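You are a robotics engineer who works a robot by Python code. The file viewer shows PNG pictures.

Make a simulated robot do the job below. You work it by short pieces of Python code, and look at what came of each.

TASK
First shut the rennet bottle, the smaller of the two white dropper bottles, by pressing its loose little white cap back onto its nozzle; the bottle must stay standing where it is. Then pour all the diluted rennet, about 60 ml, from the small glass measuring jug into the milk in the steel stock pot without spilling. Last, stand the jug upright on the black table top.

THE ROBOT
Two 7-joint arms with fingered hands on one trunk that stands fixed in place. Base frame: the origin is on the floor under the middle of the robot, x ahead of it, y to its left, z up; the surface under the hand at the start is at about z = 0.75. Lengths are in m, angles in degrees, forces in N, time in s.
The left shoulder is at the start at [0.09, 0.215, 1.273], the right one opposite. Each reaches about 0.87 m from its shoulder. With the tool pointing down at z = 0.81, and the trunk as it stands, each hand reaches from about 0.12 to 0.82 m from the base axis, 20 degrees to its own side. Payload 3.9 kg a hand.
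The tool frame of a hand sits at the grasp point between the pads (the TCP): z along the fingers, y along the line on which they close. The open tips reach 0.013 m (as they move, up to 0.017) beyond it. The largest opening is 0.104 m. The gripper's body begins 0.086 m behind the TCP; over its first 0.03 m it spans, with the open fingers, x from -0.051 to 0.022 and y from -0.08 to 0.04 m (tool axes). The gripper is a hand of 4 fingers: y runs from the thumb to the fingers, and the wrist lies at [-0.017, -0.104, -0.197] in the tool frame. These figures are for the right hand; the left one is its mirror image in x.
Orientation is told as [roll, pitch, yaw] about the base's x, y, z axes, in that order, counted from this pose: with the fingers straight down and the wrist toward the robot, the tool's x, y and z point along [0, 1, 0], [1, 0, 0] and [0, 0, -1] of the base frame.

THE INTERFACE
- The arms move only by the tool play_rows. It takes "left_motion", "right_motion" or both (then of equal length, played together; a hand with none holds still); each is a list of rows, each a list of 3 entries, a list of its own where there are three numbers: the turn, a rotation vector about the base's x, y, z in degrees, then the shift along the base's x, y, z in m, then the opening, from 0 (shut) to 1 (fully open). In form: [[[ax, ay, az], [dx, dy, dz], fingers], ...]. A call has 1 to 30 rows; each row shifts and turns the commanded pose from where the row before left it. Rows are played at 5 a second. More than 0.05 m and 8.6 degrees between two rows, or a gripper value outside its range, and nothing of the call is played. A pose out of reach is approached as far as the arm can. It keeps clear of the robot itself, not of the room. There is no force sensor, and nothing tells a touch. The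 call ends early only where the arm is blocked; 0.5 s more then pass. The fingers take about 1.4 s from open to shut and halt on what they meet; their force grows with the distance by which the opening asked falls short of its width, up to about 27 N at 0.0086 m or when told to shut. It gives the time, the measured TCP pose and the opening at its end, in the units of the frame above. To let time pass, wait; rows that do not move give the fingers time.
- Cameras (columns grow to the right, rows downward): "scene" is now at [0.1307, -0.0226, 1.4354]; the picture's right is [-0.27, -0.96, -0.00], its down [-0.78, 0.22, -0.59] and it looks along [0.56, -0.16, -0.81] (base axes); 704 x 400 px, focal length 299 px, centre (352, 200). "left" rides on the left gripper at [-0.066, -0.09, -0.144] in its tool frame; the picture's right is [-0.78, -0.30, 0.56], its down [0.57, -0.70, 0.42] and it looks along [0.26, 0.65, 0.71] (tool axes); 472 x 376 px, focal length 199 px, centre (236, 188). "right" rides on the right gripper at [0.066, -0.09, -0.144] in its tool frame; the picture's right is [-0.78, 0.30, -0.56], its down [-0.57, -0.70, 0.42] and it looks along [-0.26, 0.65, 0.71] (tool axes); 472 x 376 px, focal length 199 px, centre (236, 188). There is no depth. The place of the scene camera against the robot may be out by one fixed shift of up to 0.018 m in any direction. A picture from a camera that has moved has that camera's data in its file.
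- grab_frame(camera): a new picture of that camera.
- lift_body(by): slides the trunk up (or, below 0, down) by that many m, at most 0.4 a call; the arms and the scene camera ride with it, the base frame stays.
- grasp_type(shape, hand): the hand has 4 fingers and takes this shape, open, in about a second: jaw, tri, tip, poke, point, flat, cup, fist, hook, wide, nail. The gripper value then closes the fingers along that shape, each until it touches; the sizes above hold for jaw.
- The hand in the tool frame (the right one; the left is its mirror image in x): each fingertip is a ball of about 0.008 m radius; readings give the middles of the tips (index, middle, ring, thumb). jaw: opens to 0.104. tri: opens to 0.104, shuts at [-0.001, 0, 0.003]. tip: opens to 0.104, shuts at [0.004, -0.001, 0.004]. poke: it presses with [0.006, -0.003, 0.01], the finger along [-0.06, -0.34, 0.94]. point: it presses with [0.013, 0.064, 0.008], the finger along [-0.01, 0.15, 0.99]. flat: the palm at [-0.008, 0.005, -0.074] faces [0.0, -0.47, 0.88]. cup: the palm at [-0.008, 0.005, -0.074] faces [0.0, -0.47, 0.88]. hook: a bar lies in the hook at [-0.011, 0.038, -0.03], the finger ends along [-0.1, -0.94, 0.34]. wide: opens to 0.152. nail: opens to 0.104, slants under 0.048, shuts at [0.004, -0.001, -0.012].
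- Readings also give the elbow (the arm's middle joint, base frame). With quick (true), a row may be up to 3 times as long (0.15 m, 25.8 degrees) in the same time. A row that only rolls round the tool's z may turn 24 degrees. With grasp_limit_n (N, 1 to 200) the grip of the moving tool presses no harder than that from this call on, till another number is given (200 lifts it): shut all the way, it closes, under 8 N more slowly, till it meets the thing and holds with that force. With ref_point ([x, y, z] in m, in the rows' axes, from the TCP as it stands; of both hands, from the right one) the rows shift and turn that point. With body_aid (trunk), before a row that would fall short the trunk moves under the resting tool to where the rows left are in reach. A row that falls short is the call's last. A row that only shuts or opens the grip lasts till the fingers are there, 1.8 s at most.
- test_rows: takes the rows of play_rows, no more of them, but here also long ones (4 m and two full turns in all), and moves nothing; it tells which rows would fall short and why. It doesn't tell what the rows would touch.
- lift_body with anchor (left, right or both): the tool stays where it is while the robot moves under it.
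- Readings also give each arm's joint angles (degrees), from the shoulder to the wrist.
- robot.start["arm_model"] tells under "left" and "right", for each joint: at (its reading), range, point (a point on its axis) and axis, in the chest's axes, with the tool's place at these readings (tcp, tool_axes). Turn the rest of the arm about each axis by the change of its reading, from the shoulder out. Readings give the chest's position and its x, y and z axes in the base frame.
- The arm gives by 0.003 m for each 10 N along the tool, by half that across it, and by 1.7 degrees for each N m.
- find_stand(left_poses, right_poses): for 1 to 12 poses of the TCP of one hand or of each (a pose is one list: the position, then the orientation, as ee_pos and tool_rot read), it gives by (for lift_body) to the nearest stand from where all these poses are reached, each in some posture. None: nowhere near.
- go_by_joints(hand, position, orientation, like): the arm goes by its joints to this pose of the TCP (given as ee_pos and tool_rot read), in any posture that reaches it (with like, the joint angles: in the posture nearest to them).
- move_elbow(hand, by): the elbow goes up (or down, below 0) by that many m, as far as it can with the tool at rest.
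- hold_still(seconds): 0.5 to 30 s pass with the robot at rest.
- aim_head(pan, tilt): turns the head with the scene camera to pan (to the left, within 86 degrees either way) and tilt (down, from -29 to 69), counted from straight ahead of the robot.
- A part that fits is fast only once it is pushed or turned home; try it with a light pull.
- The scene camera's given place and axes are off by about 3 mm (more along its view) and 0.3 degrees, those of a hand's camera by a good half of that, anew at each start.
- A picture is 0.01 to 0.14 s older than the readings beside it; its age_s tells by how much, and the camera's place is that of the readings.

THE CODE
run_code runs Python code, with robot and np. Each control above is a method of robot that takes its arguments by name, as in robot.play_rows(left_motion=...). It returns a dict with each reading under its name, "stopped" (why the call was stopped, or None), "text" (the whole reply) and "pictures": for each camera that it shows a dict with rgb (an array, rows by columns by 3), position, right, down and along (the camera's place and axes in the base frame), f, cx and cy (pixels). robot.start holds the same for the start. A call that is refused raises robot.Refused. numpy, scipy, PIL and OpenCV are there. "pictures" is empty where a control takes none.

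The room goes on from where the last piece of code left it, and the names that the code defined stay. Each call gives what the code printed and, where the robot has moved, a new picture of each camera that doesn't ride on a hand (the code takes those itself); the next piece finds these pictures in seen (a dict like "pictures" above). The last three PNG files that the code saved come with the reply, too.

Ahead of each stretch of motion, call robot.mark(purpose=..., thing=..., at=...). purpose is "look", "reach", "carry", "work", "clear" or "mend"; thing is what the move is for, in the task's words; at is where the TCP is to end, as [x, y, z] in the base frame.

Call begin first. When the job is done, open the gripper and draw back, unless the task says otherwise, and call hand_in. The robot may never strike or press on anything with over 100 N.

Request:
begin()

```text
The code runs in /workdir/runs/start0.
clock: 0.0
left_ee_pos: [0.5162, -0.0798, 1.2858]
left_tool_rot: [-0.1, 0.0, 0.1]
left_width: 0.1038
left_shape: jaw
left_fingertips: [[-0.0114, 0.059, 0.0032], [0.0114, 0.06, 0.0037], [0.0347, 0.0596, 0.0008], [-0.0003, -0.0603, 0.0015]]
left_joint angles: [106.8, 37.7, -59.1, 84.2, -105.6, 98.2, -113.4]
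left_elbow: [0.3535, 0.2632, 1.3857]
right_ee_pos: [0.3656, -0.4835, 1.2841]
right_tool_rot: [0.0, -0.1, 0.0]
right_width: 0.1037
right_shape: jaw
right_fingertips: [[0.0121, 0.059, 0.0026], [-0.0104, 0.0594, 0.0038], [-0.0355, 0.0583, 0.0004], [-0.0004, -0.0595, 0.0015]]
right_joint angles: [-6.8, 73.1, 61.5, 122.0, 89.6, -110.2, 17.0]
right_elbow: [0.0669, -0.5082, 1.1884]
trunk travel left (down, up): [-0.7, 0.24]
chest position: [0.0007, 0.0006, 1.2468]
chest axes: [[1.0, 0.0004, -0.0002], [-0.0004, 1.0, 0.0002], [0.0002, -0.0002, 1.0]]
head pan, tilt: [-15.5, 54.1]
at 0 s; pictures: scene
```

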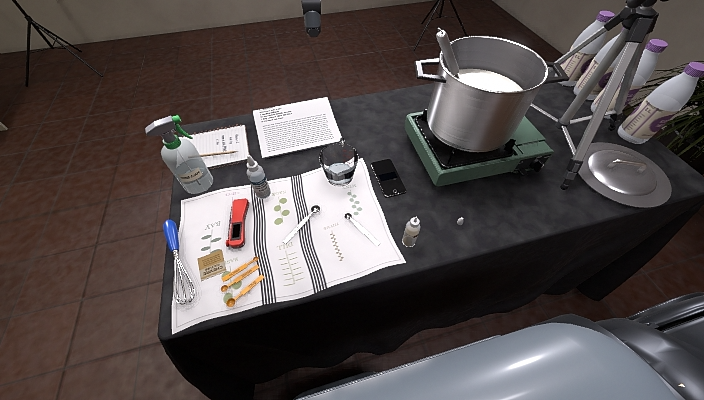

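```python
from PIL import Image
import json
print(robot.start.keys())
print(robot.start['arm_model'])
P=robot.start['pictures']
for k,v in P.items():
    print(k,{a:b for a,b in v.items() if a!='rgb'})
im=Image.fromarray(P['scene']['rgb'])
im.crop((300,120,520,290)).resize((1320,1020),Image.BICUBIC).save('a.png')
for c in ['left','right']:
    r=robot.grab_frame(camera=c)
    print(r['text'])
    Image.fromarray(r['pictures'][c]['rgb']).resize((944,752),Image.BICUBIC).save(c+'.png')
```

```text
dict_keys(['stopped', 'text', 'clock', 'left_ee_pos', 'left_tool_rot', 'left_width', 'left_shape', 'left_fingertips', 'left_joint angles', 'left_elbow', 'right_ee_pos', 'right_tool_rot', 'right_width', 'right_shape', 'right_fingertips', 'right_joint angles', 'right_elbow', 'trunk travel left (down, up)', 'chest position', 'chest axes', 'head pan, tilt', 'pictures', 'arm_model'])
{'left': {'at': [106.83, 37.74, -59.06, 84.22, -105.56, 98.21, -113.44], 'range': [[-66.0, 170.0], [-23.0, 147.0], [-147.0, 147.0], [2.0, 144.0], [-164.0, 164.0], [-115.0, 115.0], [-172.0, 172.0]], 'point': [[0.0698, 0.1538, 0.0001], [0.0895, 0.2154, 0.0254], [0.1672, 0.2376, 0.0568], [0.3528, 0.2613, 0.1397], [0.4039, 0.1727, 0.1878], [0.4119, -0.0622, 0.2352], [0.445, -0.0622, 0.1913]], 'axis': [[0.0, -0.9554, -0.2954], [-0.2896, -0.2827, 0.9144], [-0.8962, -0.2554, -0.3628], [0.4212, -0.2328, -0.8766], [-0.229, 0.9079, -0.3512], [0.7324, 0.3984, 0.5522], [-0.602, -0.0002, 0.7985]], 'slides': [False, False, False, False, False, False, False], 'tcp': [0.5164, -0.079, 0.0387], 'tool_axes': [[-0.0006, 1.0, -0.0002], [1.0, 0.0006, 0.0002], [0.0002, -0.0002, -1.0]]}, 'right': {'at': [-6.78, 73.13, 61.54, 122.03, 89.57, -110.18, 17.03], 'range': [[-66.0, 170.0], [-23.0, 147.0], [-147.0, 147.0], [2.0, 144.0],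 [-164.0, 164.0], [-115.0, 115.0], [-172.0, 172.0]], 'point': [[0.0698, -0.1533, 0.0001], [0.0674, -0.2228, 0.0003], [0.0617, -0.3057, -0.0246], [0.0649, -0.5073, -0.0592], [0.1276, -0.5058, 0.0349], [0.26, -0.5008, 0.2348], [0.2931, -0.5008, 0.1908]], 'axis': [[0.0, -0.9553, 0.2957], [-0.993, 0.0349, 0.1126], [-0.066, -0.9558, -0.2864], [-0.8266, -0.1084, 0.5523], [0.5089, 0.2753, 0.8156], [0.2343, -0.956, 0.1766], [0.6019, 0.0, -0.7986]], 'slides': [False, False, False, False, False, False, False], 'tcp': [0.3644, -0.484, 0.0382], 'tool_axes': [[-0.0004, 1.0, -0.0003], [1.0, 0.0004, 0.0001], [0.0001, -0.0003, -1.0]]}}
scene {'position': array([ 0.1307, -0.0226,  1.4354]), 'right': array([-2.674e-01, -9.636e-01, -1.000e-04]), 'down': array([-0.7811,  0.2168, -0.5856]), 'along': array([ 0.5643, -0.1565, -0.8106]), 'f': 298.8, 'cx': 352.0, 'cy': 200.0, 'age_s': 0.044}
right {'position': array([ 0.274 , -0.4202,  1.4282]), 'right': array([ 0.2982, -0.7749,  0.5573]), 'down': array([-0.7015, -0.5739, -0.4225]), 'along': array([ 0.6472, -0.265 , -0.7147]), 'f': 198.6, 'cx': 236.0, 'cy': 188.0, 'age_s': 0.028}
left {'position': array([ 0.4289, -0.1463,  1.4301]), 'right': array([-0.2968, -0.7758, -0.5568]), 'down': array([-0.7011,  0.5729, -0.4244]), 'along': array([ 0.6483,  0.2644, -0.7141]), 'f': 198.6, 'cx': 236.0, 'cy': 188.0, 'age_s': 0.035}
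taken
taken
at 0 s; pictures: a.png, left.png, right.png
```

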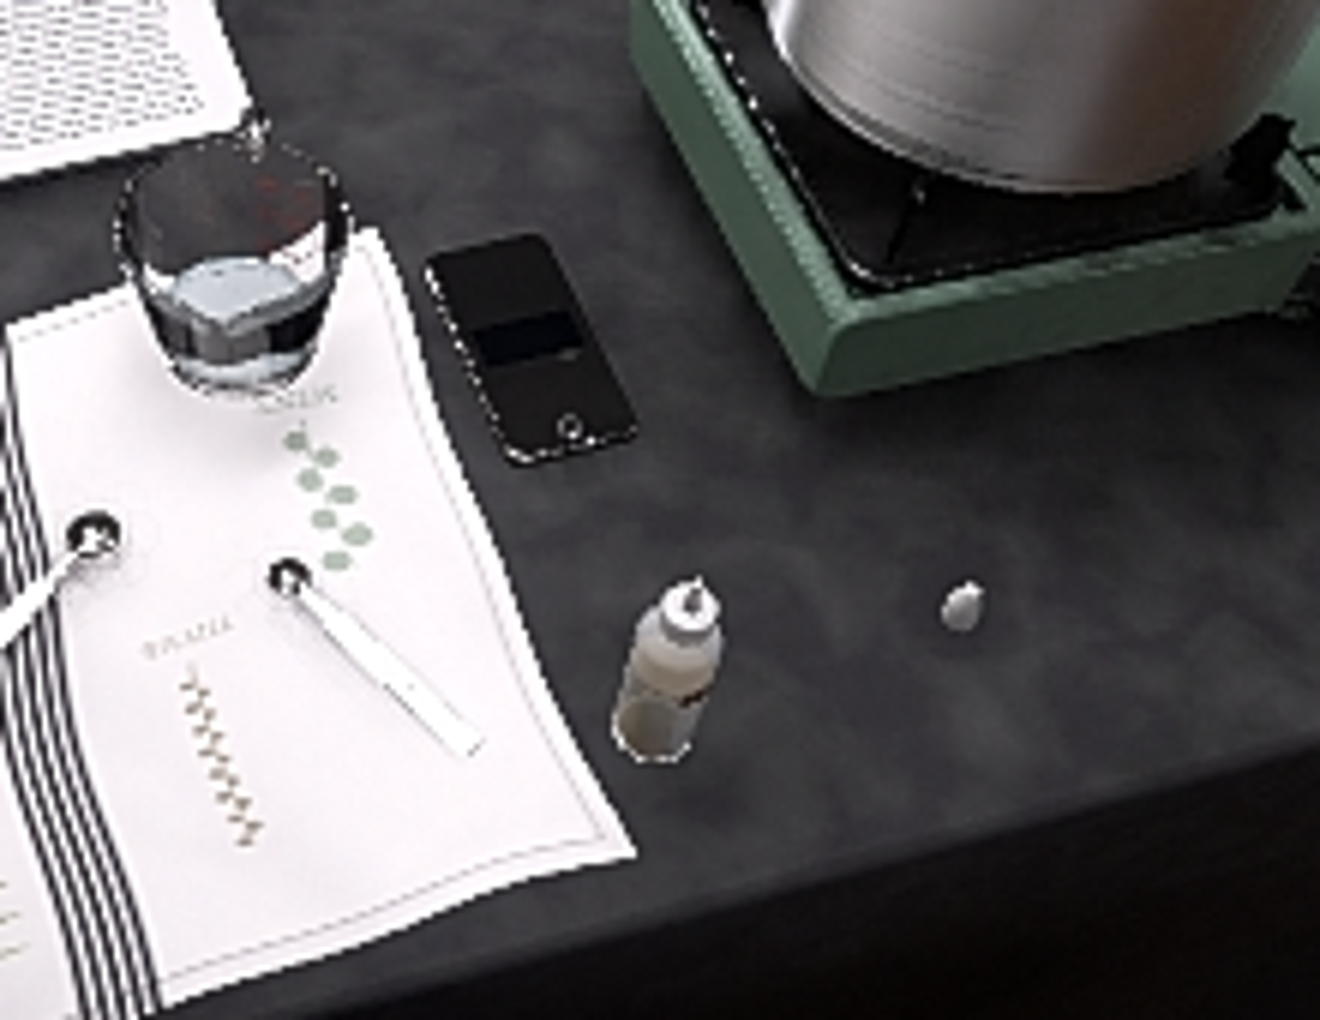

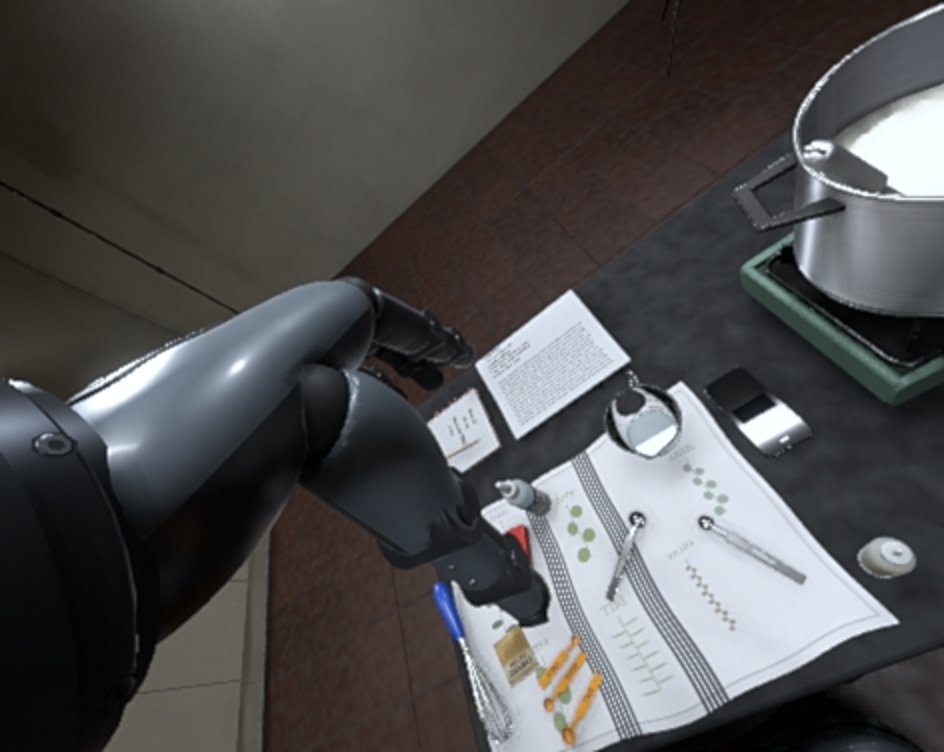

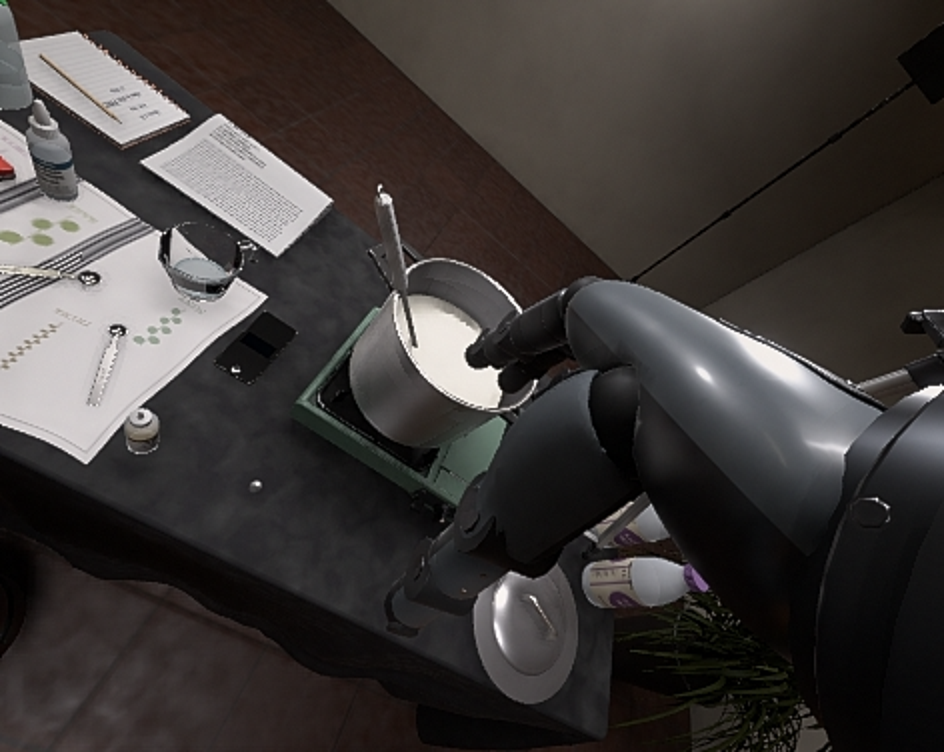

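```python
import numpy as np, cv2
from PIL import Image, ImageDraw
from scipy.spatial.transform import Rotation as Rot
np.set_printoptions(precision=4,suppress=True)
def grab(c):
    return robot.grab_frame(camera=c)['pictures'][c]
def ray(p,u,v):
    d=np.array(p['along'])+np.array(p['right'])*(u-p['cx'])/p['f']+np.array(p['down'])*(v-p['cy'])/p['f']
    return np.array(p['position']),d/np.linalg.norm(d)
def proj(p,X):
    d=np.array(X)-np.array(p['position'])
    z=d@np.array(p['along'])
    return np.array([p['cx']+p['f']*(d@np.array(p['right']))/z,p['cy']+p['f']*(d@np.array(p['down']))/z]).T
def onz(p,u,v,z):
    o,d=ray(p,u,v); return o+d*(z-o[2])/d[2]
def tri(obs):
    A=np.zeros((3,3));b=np.zeros(3)
    for p,u,v in obs:
        o,d=ray(p,u,v);M=np.eye(3)-np.outer(d,d);A+=M;b+=M@o
    X=np.linalg.solve(A,b)
    return X,[proj(p,X)-np.array([u,v]) for p,u,v in obs]
def crop(p,u0,v0,u1,v1,s,grid=10,gain=1.0,marks=None):
    a=p['rgb'].astype(float)
    if gain!=1.0: a=255*(a/255)**(1/gain)
    im=Image.fromarray(a.clip(0,255).astype(np.uint8)).crop((u0,v0,u1,v1)).resize(((u1-u0)*s,(v1-v0)*s),Image.BICUBIC)
    d=ImageDraw.Draw(im)
    # pixel index convention: coordinate u is at (u-u0)*s  (continuous, pixel edges at integers)
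    if grid:
        for u in range((u0//grid+1)*grid,u1,grid):
            d.line([((u-u0)*s,0),((u-u0)*s,8)],fill=(255,255,0)); d.text(((u-u0)*s+2,8),str(u),fill=(255,255,0))
        for v in range((v0//grid+1)*grid,v1,grid):
            d.line([(0,(v-v0)*s),(8,(v-v0)*s)],fill=(255,255,0)); d.text((10,(v-v0)*s-5),str(v),fill=(255,255,0))
    if marks is not None:
        for m in marks:
            x,y=(m[0]-u0)*s,(m[1]-v0)*s
            d.ellipse([x-2,y-2,x+2,y+2],outline=(255,0,0))
    return im
def side(ims,name):
    W=sum(i.width for i in ims);H=max(i.height for i in ims)
    o=Image.new('RGB',(W,H));x=0
    for i in ims: o.paste(i,(x,0));x+=i.width
    o.save(name)
S0=grab('scene');L0=grab('left');R0=grab('right')
side([crop(S0,395,205,475,255,10)],'a.png')
side([crop(L0,420,255,470,300,12),crop(R0,55,195,140,255,10)],'b.png')
side([crop(S0,310,130,370,195,8,gain=1.3),crop(L0,295,175,350,240,8,gain=1.3),crop(R0,70,100,140,160,8,gain=1.3)],'c.png')
```

```text
at 0 s; pictures: a.png, b.png, c.png
```

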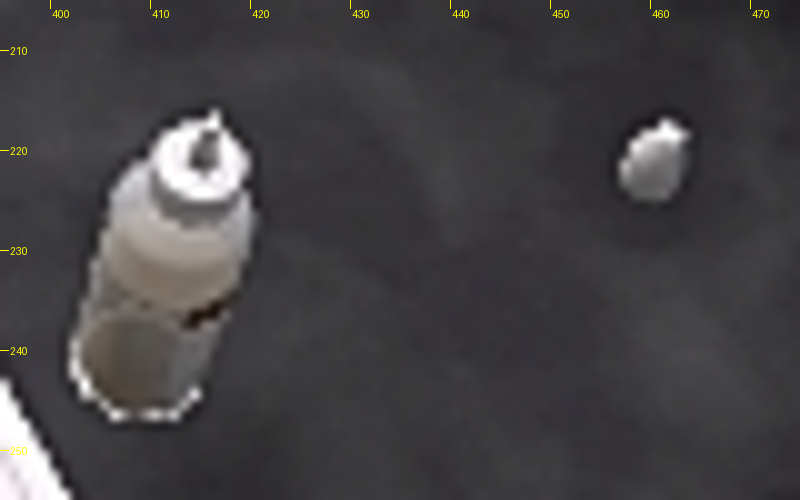

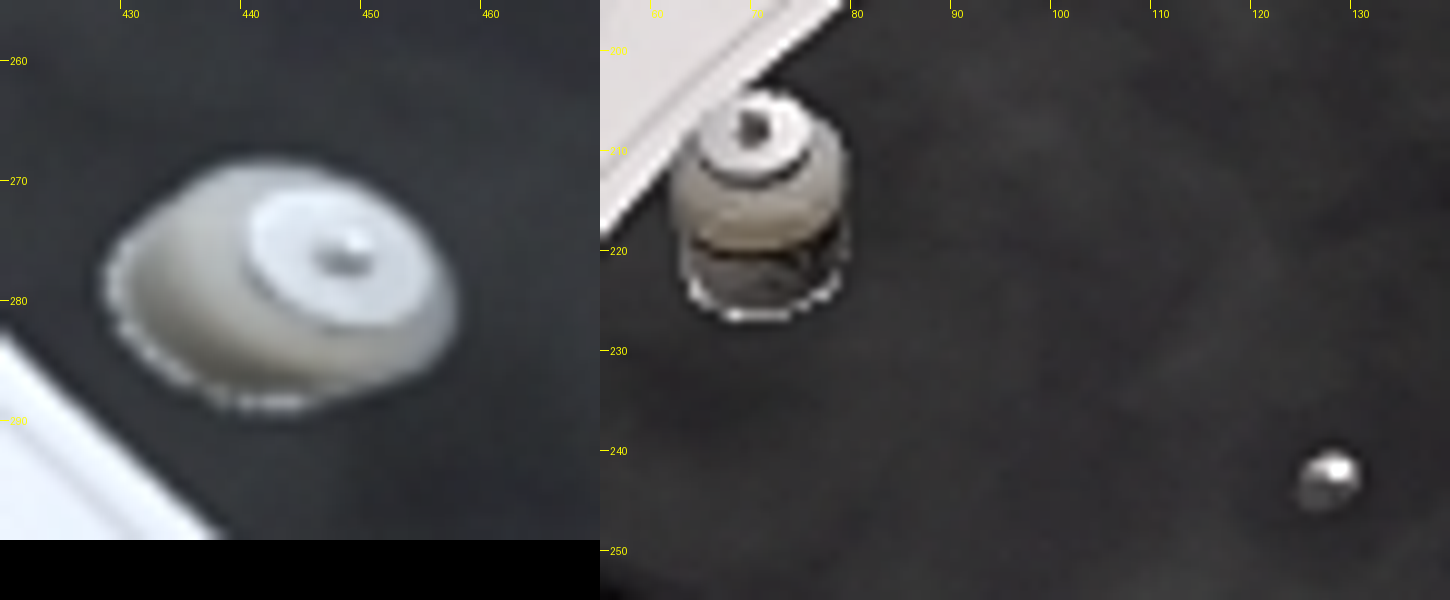

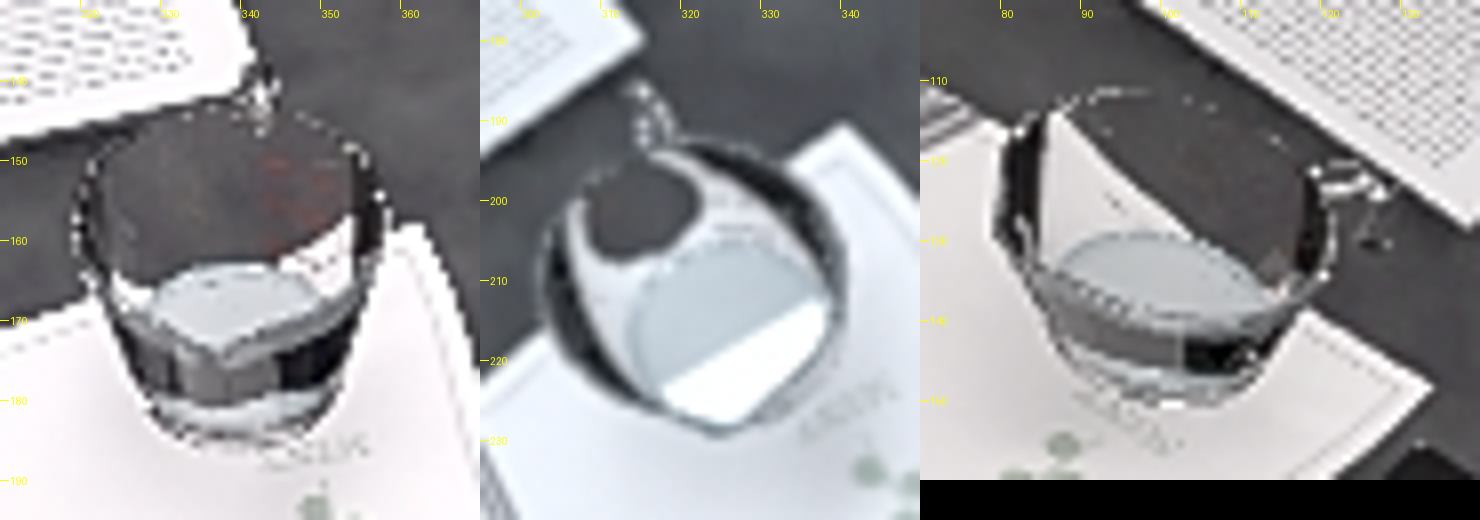

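```python
crop(S0,150,20,600,340,3,grid=20).save('a.png')
crop(L0,200,0,472,376,4,grid=20).save('b.png')
crop(R0,0,0,330,376,4,grid=20,gain=1.3).save('c.png')
print(tri([(L0,448.3,276.3),(R0,70.3,208)]))
print(tri([(S0,414.8,221),(L0,448.3,276.3),(R0,70.3,208)]))
print(tri([(L0,340.5,190.5),(R0,134,148.2)]))
print(tri([(S0,362,158),(L0,340.5,190.5),(R0,134,148.2)]))
```

```text
(array([ 0.4338, -0.2664,  0.8426]), [array([0.4885, 1.6527]), array([ 1.5021, -0.5695])])
(array([ 0.4366, -0.264 ,  0.8471]), [array([2.8088, 2.1502]), array([-1.7359,  0.5793]), array([ 1.3941, -2.66  ])])
(array([ 0.7515, -0.2367,  0.7454]), [array([0.2417, 1.2153]), array([ 1.0737, -0.4918])])
(array([ 0.7548, -0.2342,  0.7448]), [array([1.7253, 1.2279]), array([-0.9982,  1.0118]), array([ 0.994, -1.306])])
at 0 s; pictures: a.png, b.png, c.png
```

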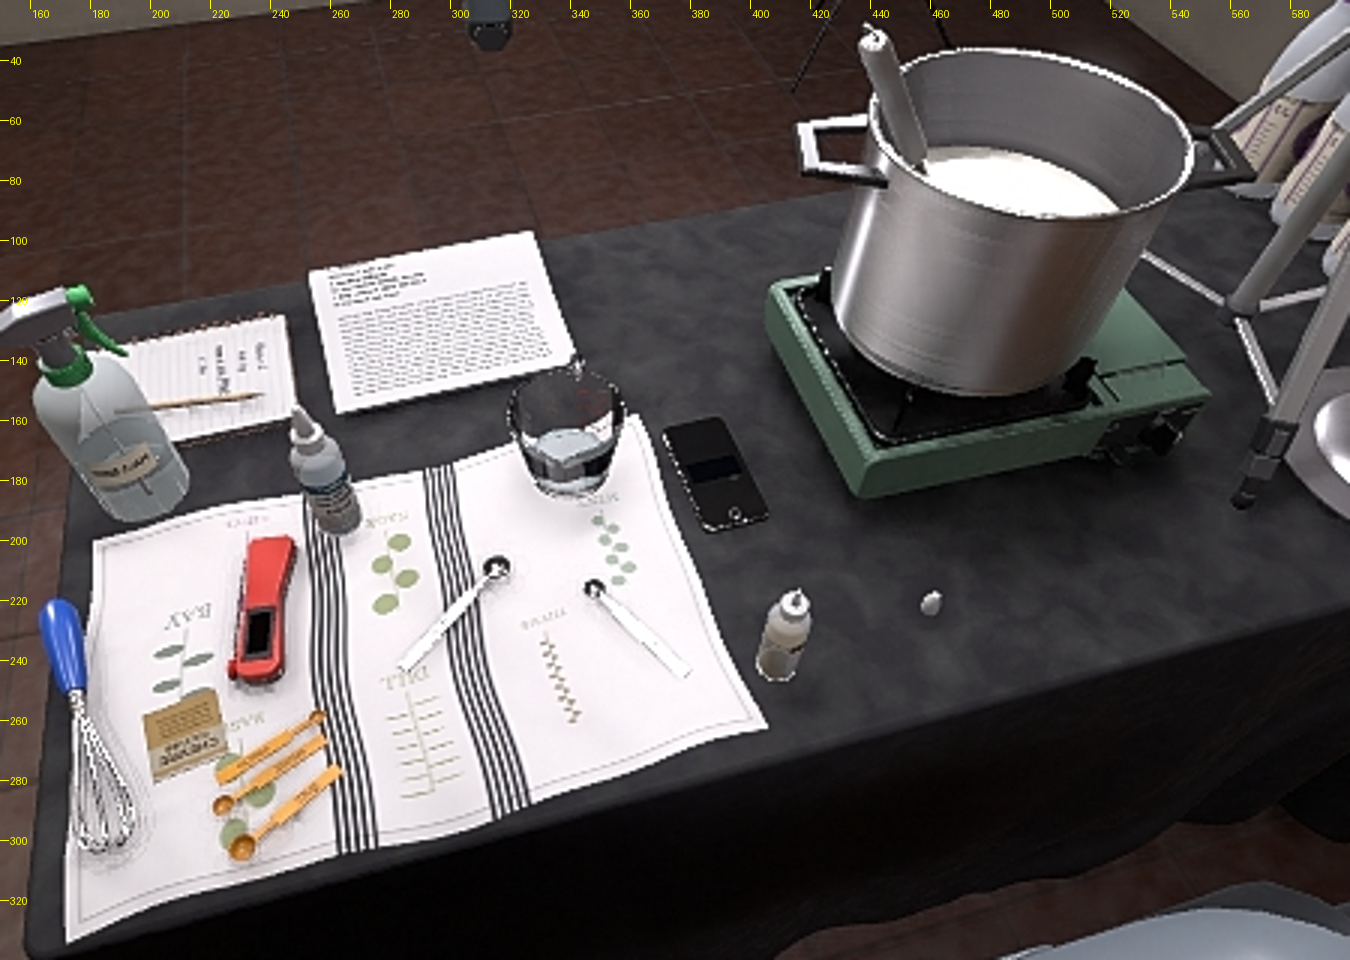

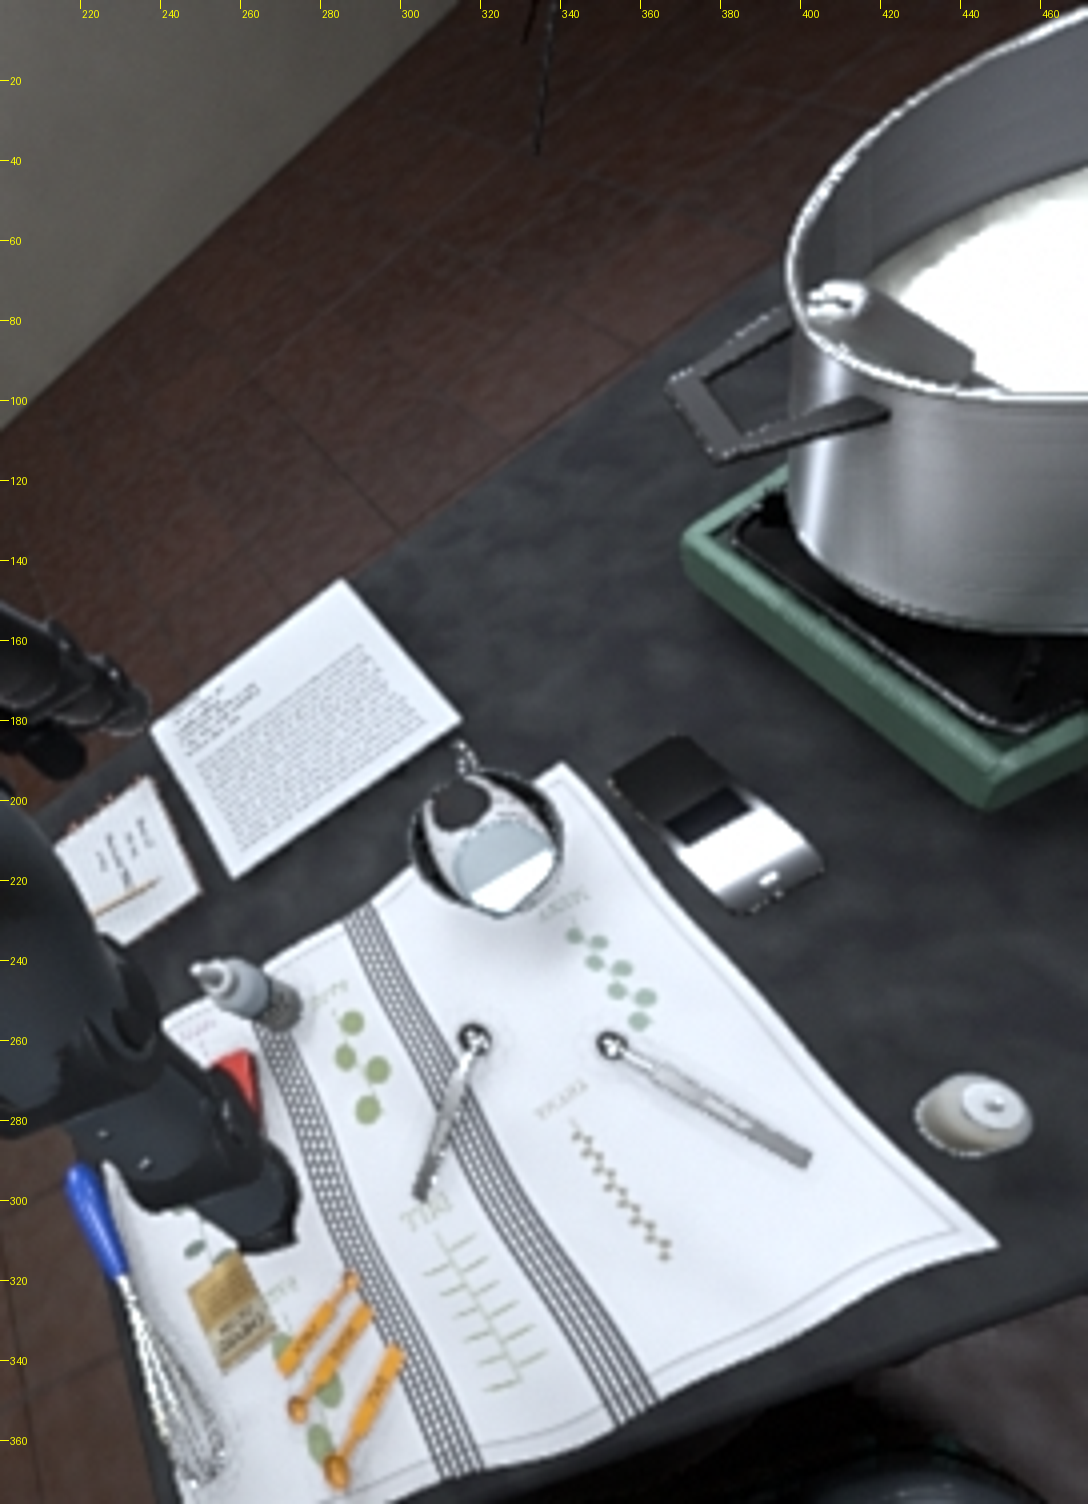

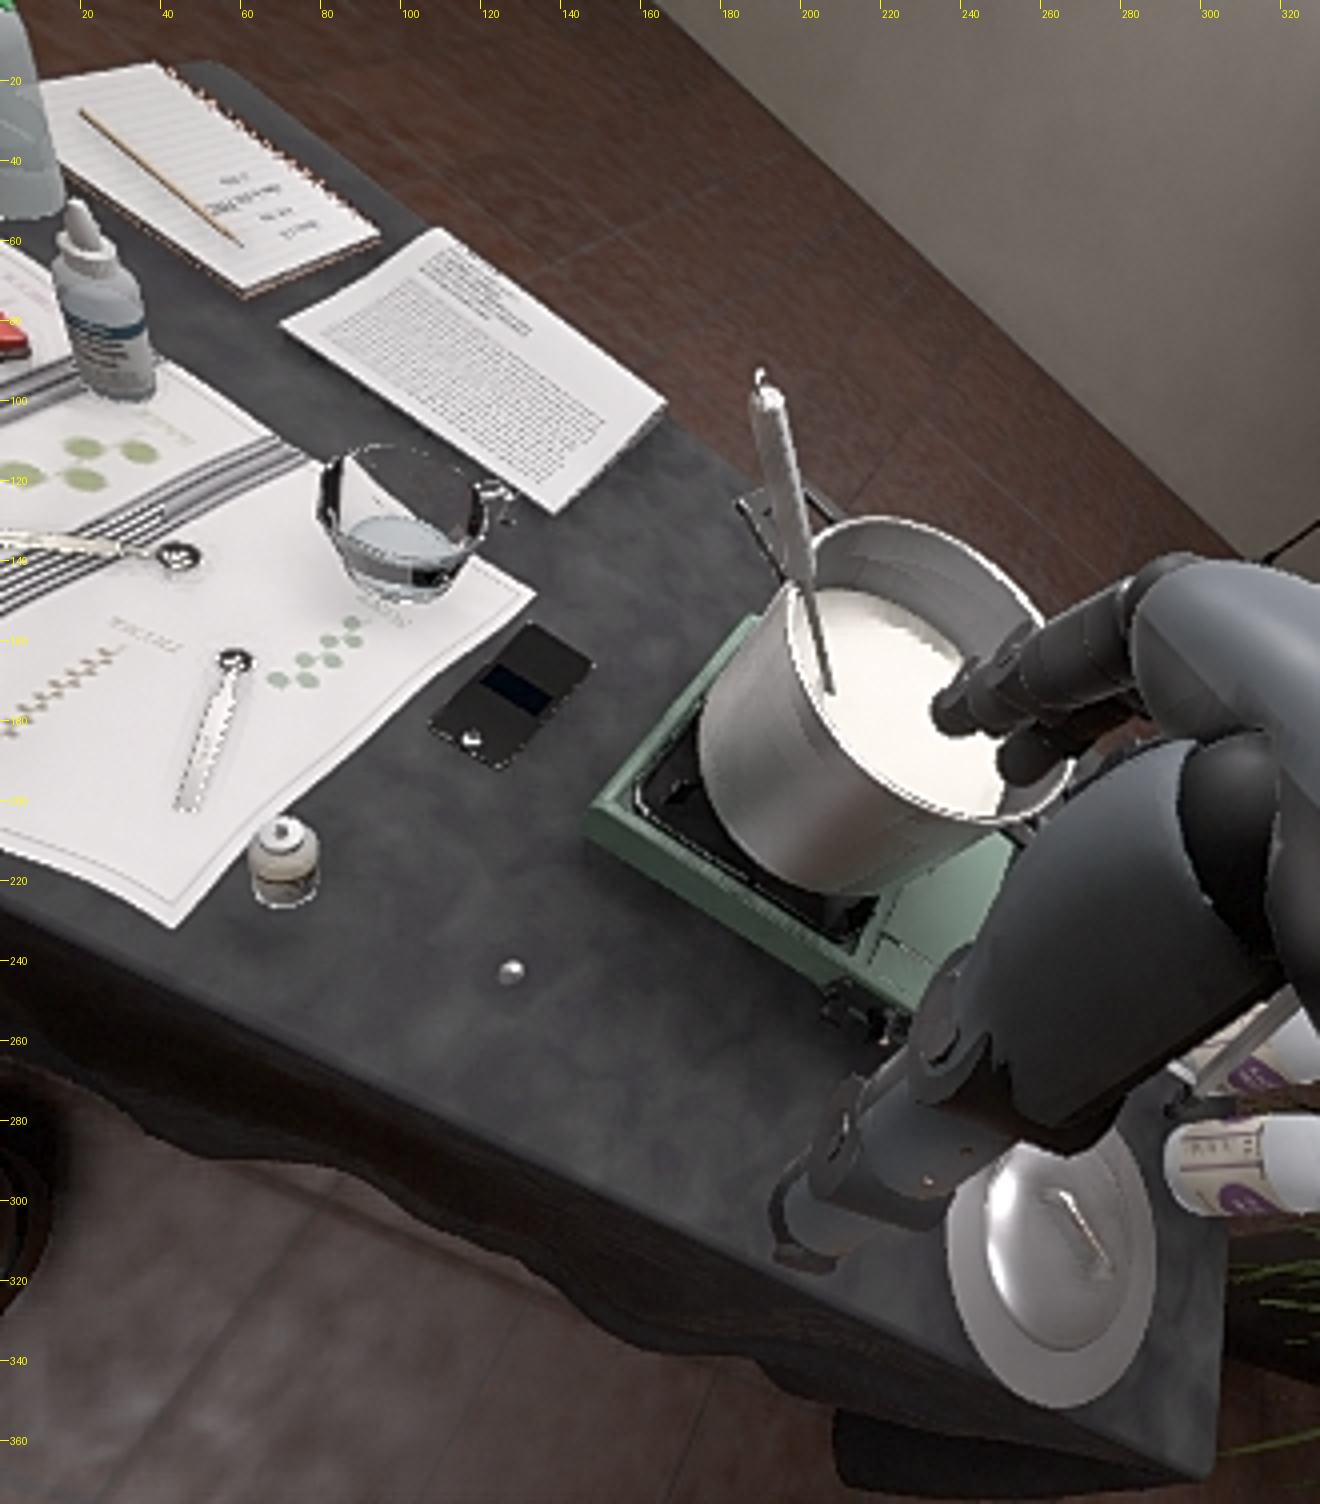

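```python
def avg(c,n=6):
    ps=[grab(c) for _ in range(n)]
    p=dict(ps[0]);p['rgb']=np.mean([q['rgb'].astype(float) for q in ps],0).round().astype(np.uint8);return p
S0=avg('scene');L0=avg('left');R0=avg('right')
def cen(p,u,v,r=2.2,dark=True):
    g=p['rgb'].astype(float).mean(2)
    for _ in range(5):
        U,V=np.meshgrid(np.arange(int(u)-6,int(u)+7),np.arange(int(v)-6,int(v)+7))
        ok=(U>=0)&(U<g.shape[1]);U=U.clip(0,g.shape[1]-1)
        w=g[V,U];m=((U+.5-u)**2+(V+.5-v)**2<=r*r)&ok
        w=(np.percentile(w,80)-w) if dark else (w-np.percentile(w,20))
        w=w.clip(0)*m
        u=((U+.5)*w).sum()/w.sum();v=((V+.5)*w).sum()/w.sum()
    return u,v
# S(3x, origin150,20), L(4x, origin 200,0), R(4x, origin 0,0)
fs=lambda x,y:(150+x/3,20+y/3); fl=lambda x,y:(200+x/4,y/4); fr=lambda x,y:(x/4,y/4)
dots=[((598,521),(574,935),(352,623)),((612,528),(598,942),(354,641)),((605,540),(595,962),(329,641)),((621,547),(622,968),(332,661)),((612,559),(617,990),(305,660)),((628,567),(646,997),(308,681)),((618,580),(639,1021),(278,680))]
big=[((399,542),(352,1022),(140,451)),((382,565),(345,1057),(82,447)),((406,578),(377,1070),(85,479))]
C=[]
for a,b,c in dots: C.append([cen(S0,*fs(*a)),cen(L0,*fl(*b),r=2.6),cen(R0,*fr(*c),r=2.6)])
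for a,b,c in big: C.append([cen(S0,*fs(*a),r=4),cen(L0,*fl(*b),r=3.8),cen(R0,*fr(*c),r=5)])
cor=[((768,728),(1000,1246),(174,928)),((636,413),(562,762),(537,594)),((532,231),(342,578),(668,402)),((309,271),(150,731),(438,227)),((335,413),(234,880),(279,323)),((735,514),(769,879),(472,739))]
for a,b,c in cor: C.append([fs(*a),fl(*b),fr(*c)])
C.append([(414.8,221),(448.3,276.3),(70.3,208)])
C.append([fs(297,406),fl(196,970),fr(76,202)])
C.append([fs(873,38),fl(836,297),fr(768,396)])
C=np.array(C)
from scipy.optimize import least_squares
def adj(p,x):
    q=dict(p);R=Rot.from_rotvec(x[3:6]).as_matrix()
    q['position']=np.array(p['position'])+x[:3]
    for k in ['right','down','along']: q[k]=R@np.array(p[k])
    return q
cams=[S0,L0,R0]
X0=np.array([tri([(cams[j],*C[i,j]) for j in range(3)])[0] for i in range(len(C))])
def res(x):
    cs=[adj(cams[j],x[6*j:6*j+6]) for j in range(3)];X=x[18:].reshape(-1,3)
    r=[]
    w=np.array([1/.2]*10+[1/.45]*6+[1/.4,1/.8,1/1.0])
    for j in range(3): r.append(((proj(cs[j],X)-C[:,j])*w[:,None]).ravel())
    r+= [x[0:3]/.01,x[3:6]/np.radians(.25),x[6:9]/.0018,x[9:12]/np.radians(.2),x[12:15]/.0018,x[15:18]/np.radians(.2)]
    r.append((X[:11,2]-X[:11,2].mean())/.001)
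    return np.concatenate(r)
sol=least_squares(res,np.r_[np.zeros(18),X0.ravel()],loss='soft_l1')
x=sol.x
for j in range(3): print(x[6*j:6*j+3],np.degrees(x[6*j+3:6*j+6]))
print(x[18:].reshape(-1,3))
S0a,L0a,R0a=[adj(cams[j],x[6*j:6*j+6]) for j in range(3)]
sx=x[:6].copy()
print(np.round(np.hstack([proj(c,x[18:].reshape(-1,3))-C[:,j] for j,c in enumerate([S0a,L0a,R0a])]),1))
def ortho(p,z,x0=.3,x1=1.1,y0=-1.0,y1=.3,res=.001):
    xs=np.arange(x1,x0,-res);ys=np.arange(y1,y0,-res)
    Y,X=np.meshgrid(ys,xs);Pp=np.stack([X,Y,np.full_like(X,z)],-1).reshape(-1,3)
    uv=proj(p,Pp).reshape(X.shape+(2,))-.5
    im=Image.fromarray(cv2.remap(p['rgb'],uv[...,0].astype('f'),uv[...,1].astype('f'),cv2.INTER_CUBIC))
    d=ImageDraw.Draw(im);st=0.1 if res>=.0008 else 0.02
    for a in np.arange(np.ceil(x0/st)*st,x1,st): d.line([(0,(x1-a)/res),(im.width,(x1-a)/res)],fill=(0,160,160));d.text((2,(x1-a)/res),'%.2f'%a,fill=(255,255,0))
    for a in np.arange(np.ceil(y0/st)*st,y1,st): d.line([((y1-a)/res,0),((y1-a)/res,im.height)],fill=(0,160,160));d.text(((y1-a)/res,2),'%.2f'%a,fill=(255,255,0))
    return im
ortho(S0a,.75).save('a.png')
```

```text
[-0.0131 -0.0034  0.0034] [-0.0176 -0.0183  0.0127]
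[-0.0006  0.0003 -0.0007] [0.0659 0.1241 0.0399]
[ 0.0009 -0.0002  0.0006] [-0.0656 -0.2139 -0.1423]
[[ 0.6278 -0.1591  0.7418]
 [ 0.615  -0.1705  0.7415]
 [ 0.6037 -0.1597  0.7417]
 [ 0.5909 -0.1724  0.7418]
 [ 0.5794 -0.1602  0.7419]
 [ 0.567  -0.1727  0.7416]
 [ 0.5555 -0.159   0.7416]
 [ 0.6532  0.0306  0.7419]
 [ 0.6308  0.0492  0.742 ]
 [ 0.61    0.0295  0.7419]
 [ 0.3804 -0.2391  0.7421]
 [ 0.7549 -0.2371  0.742 ]
 [ 1.0491 -0.191   0.7775]
 [ 1.033   0.0752  0.7838]
 [ 0.831   0.0715  0.7515]
 [ 0.5952 -0.2875  0.7482]
 [ 0.4345 -0.2665  0.8438]
 [ 0.6928  0.0805  0.9008]
 [ 0.6503 -0.3533  1.1598]]
[[ 0.  -0.  -0.1  0.2  0.1 -0. ]
 [-0.  -0.   0.1 -0.  -0.  -0. ]
 [-0.2 -0.   0.1  0.   0.  -0. ]
 [-0.   0.   0.  -0.1 -0.1  0. ]
 [ 0.   0.  -0.   0.   0.   0. ]
 [ 0.3 -0.  -0.1 -0.1 -0.1  0. ]
 [-0.1 -0.   0.1 -0.  -0.  -0. ]
 [-0.  -0.  -0.   0.   0.   0.1]
 [ 0.   0.1 -0.   0.1  0.1 -0.1]
 [-0.  -0.1 -0.   0.1  0.   0. ]
 [ 0.1  0.1 -0.2 -0.3 -0.1  0.4]
 [ 0.3  0.2 -0.2  0.   0.  -0.2]
 [-0.1 -0.2  0.   0.2  0.   0.2]
 [-0.1  0.1  0.3 -0.3 -0.1 -0.1]
 [ 0.3  0.2 -0.4 -0.4 -0.2  0. ]
 [-0.3  0.1  0.3  0.1  0.3 -0.3]
 [ 0.  -0.  -0.   0.   0.  -0. ]
 [ 0.   0.1  0.1  0.   0.1 -0.2]
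 [ 0.4  0.2 -0.1  0.2  0.2 -0.3]]
at 0 s; pictures: a.png
```

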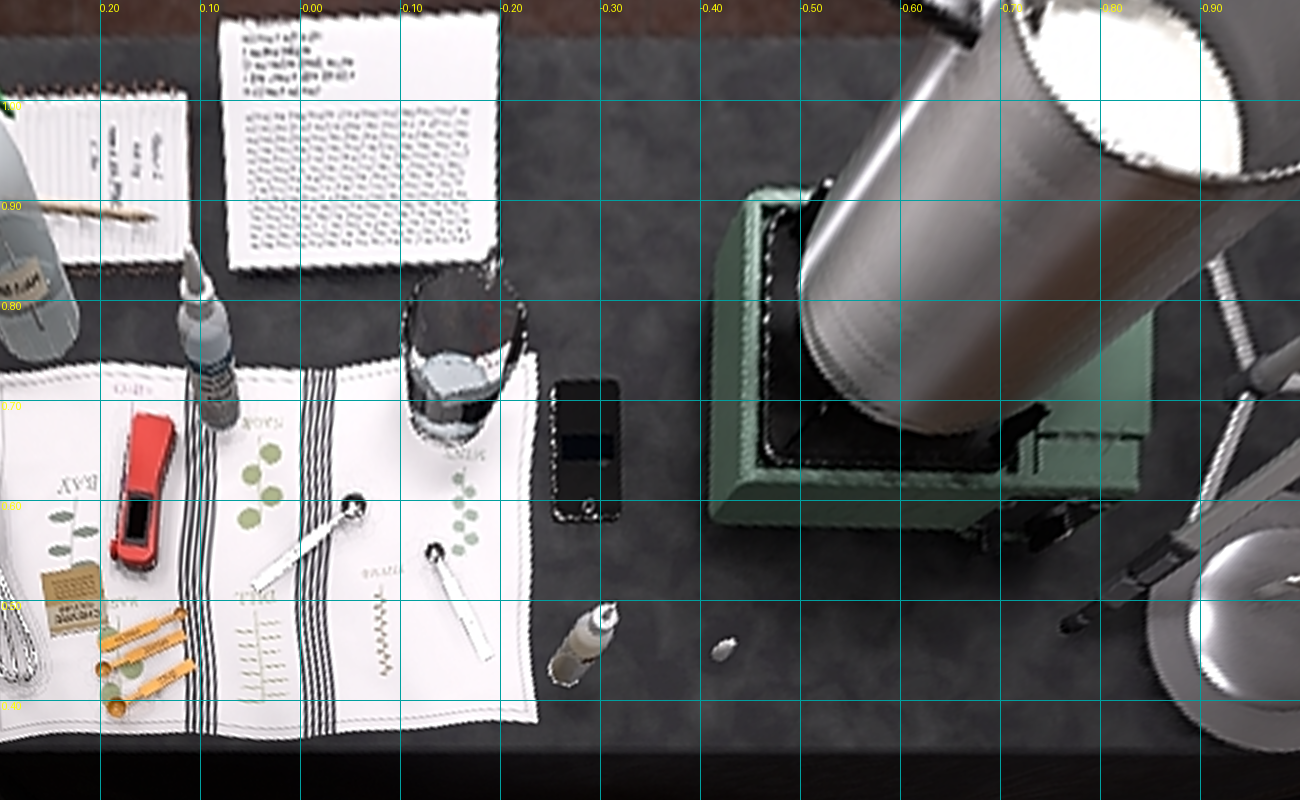

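```python
def circ(c,r,n=60):
    a=np.linspace(0,2*np.pi,n,endpoint=False);return np.c_[c[0]+r*np.cos(a),c[1]+r*np.sin(a),np.full(n,c[2])]
def fitcirc(obs,x0,fixz=None):
    def f(x):
        z=x[2] if fixz is None else fixz
        r=[]
        for p,pts in obs:
            for u,v in pts:
                X=onz(p,u,v,z);r.append(np.hypot(*(X[:2]-x[:2]))-x[3])
        return np.array(r+[1e-6*(x[2]-x0[2])])
    s=least_squares(f,x0);return s.x,np.abs(s.fun).max()
potS=[fs(*q) for q in [(868,110),(905,66),(960,50),(1020,50),(1100,70),(1160,106),(1192,152),(1170,195),(1120,214),(1050,217),(980,203),(920,175),(885,145)]]
potL=[fl(*q) for q in [(790,265),(815,200),(880,125),(980,58),(1080,12),(810,335),(880,380),(980,396),(1080,397)]]
potR=[fr(*q) for q in [(880,518),(830,532),(790,620),(800,680),(850,755),(920,805),(990,822),(1060,790),(960,540),(1020,595)]]
pot,e=fitcirc([(S0a,potS),(L0a,potL),(R0a,potR)],[.7,-.55,1.05,.13]);print('pot rim',pot,e)
g=lambda x,y:(310+x/8,130+y/8);h=lambda x,y:(295+(x-480)/8,175+y/8);k=lambda x,y:(70+(x-920)/8,100+y/8)
jS=[g(*q) for q in [(76,220),(92,165),(130,132),(185,110),(298,114),(355,150),(384,205),(380,250),(360,285),(80,255),(100,290)]]
jL=[h(*q) for q in [(542,285),(555,215),(590,168),(700,137),(770,155),(825,205),(846,265),(838,315),(555,345),(600,392)]]
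jR=[k(*q) for q in [(1005,150),(1020,128),(1065,105),(1120,90),(1188,100),(1277,140),(1318,178),(1333,230),(1322,275),(1270,312),(1200,325)]]
jug,e=fitcirc([(S0a,jS),(L0a,jL),(R0a,jR)],[.69,-.14,.84,.05]);print('jug rim',jug,e)
bS=[g(*q) for q in [(165,425),(195,442),(250,446),(300,436),(325,415)]]
bR=[k(*q) for q in [(1070,365),(1110,392),(1170,406),(1225,400),(1255,378)]]
jb,e=fitcirc([(S0a,bS),(R0a,bR)],[.69,-.14,.745,.035],fixz=.745);print('jug base',jb,e)
print('spout',tri([(S0a,*g(215,360)),(L0a,*h(722,436)),(R0a,*k(998,232))]))
print('handle top outer',tri([(S0a,*g(266,72)),(L0a,*h(640,88)),(R0a,*k(1385,190))]))
print('handle root',tri([(S0a,*g(262,120)),(L0a,*h(660,145)),(R0a,*k(1322,185))]))
print('cap top',tri([(S0a,462,218),(R0a,128.6,241.6)]))
print('cap base',tri([(S0a,460.1,222),(R0a,127.6,243.3)]),onz(S0a,460.1,222,.743),onz(R0a,127.6,243.3,.743))
print('nozzle',tri([(S0a,416.3,216.5),(L0a,449.5,275),(R0a,70.3,206.3)]))
print('bottle base',onz(S0a,408.6,241,.743),onz(R0a,71.2,220.8,.743))
mS=[fs(*q) for q in [(930,150),(980,146),(1040,157),(1090,183),(1118,208)]]
mR=[fr(*q) for q in [(830,590),(880,596),(930,625),(965,662),(1003,790)]]
mL=[fl(*q) for q in [(870,278),(930,238),(1010,196),(1080,168)]]
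for z in [.93,.95,.96,.97,.99]:
    print(z,[np.round(np.mean([np.hypot(*(onz(p,u,v,z)[:2]-pot[:2])) for u,v in pts]),3) for p,pts in [(S0a,mS),(R0a,mR),(L0a,mL)]])
pts=np.r_[circ(jug[:3],jug[3]),circ([jug[0],jug[1],.745],jb[3])]
side([crop(S0,310,130,370,195,8,gain=1.3,marks=proj(S0a,pts)),crop(L0,295,175,350,240,8,gain=1.3,marks=proj(L0a,pts)),crop(R0,70,100,140,160,8,gain=1.3,marks=proj(R0a,pts))],'c.png')
crop(S0,500,0,704,220,5,grid=20,gain=1.3).save('a.png')
side([crop(S0,450,210,472,232,24,grid=5,gain=1.5),crop(R0,118,232,140,254,24,grid=5,gain=1.5),crop(R0,8,44,40,100,10,grid=5,gain=1.2)],'b.png')
```

```text
pot rim [ 0.6944 -0.5372  1.0502  0.1244] 0.0032794680440626223
jug rim [ 0.6968 -0.1479  0.829   0.0552] 0.00309930083489051
jug base [ 0.6952 -0.1488  0.745   0.0376] 0.001777523004302374
spout (array([ 0.6348, -0.1252,  0.833 ]), [array([-0.8489, -1.3412]), array([0.1921, 0.1839]), array([-0.2415,  1.1865])])
handle top outer (array([ 0.7822, -0.1808,  0.8102]), [array([-0.6329,  0.4379]), array([ 0.936 , -0.1151]), array([ 0.2354, -0.6031])])
handle root (array([ 0.7496, -0.171 ,  0.8223]), [array([-0.6825, -0.6538]), array([ 0.4125, -0.0198]), array([-0.1361,  0.4785])])
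cap top (array([ 0.4511, -0.4222,  0.7665]), [array([-0.0638, -0.0775]), array([-0.0249,  0.0928])])
cap base (array([ 0.4509, -0.4228,  0.7465]), [array([-0.082 , -0.0983]), array([-0.032 ,  0.1173])]) [ 0.4522 -0.4249  0.743 ] [ 0.4521 -0.4227  0.743 ]
nozzle (array([ 0.4351, -0.2673,  0.8597]), [array([-0.0388,  0.5517]), array([0.6974, 0.0181]), array([ 0.3291, -0.6742])])
bottle base [ 0.4354 -0.2678  0.743 ] [ 0.4341 -0.2657  0.743 ]
0.93 [np.float64(0.175), np.float64(0.151), np.float64(0.152)]
0.95 [np.float64(0.141), np.float64(0.131), np.float64(0.13)]
0.96 [np.float64(0.125), np.float64(0.122), np.float64(0.12)]
0.97 [np.float64(0.109), np.float64(0.113), np.float64(0.11)]
0.99 [np.float64(0.081), np.float64(0.096), np.float64(0.091)]
at 0 s; pictures: c.png, a.png, b.png
```

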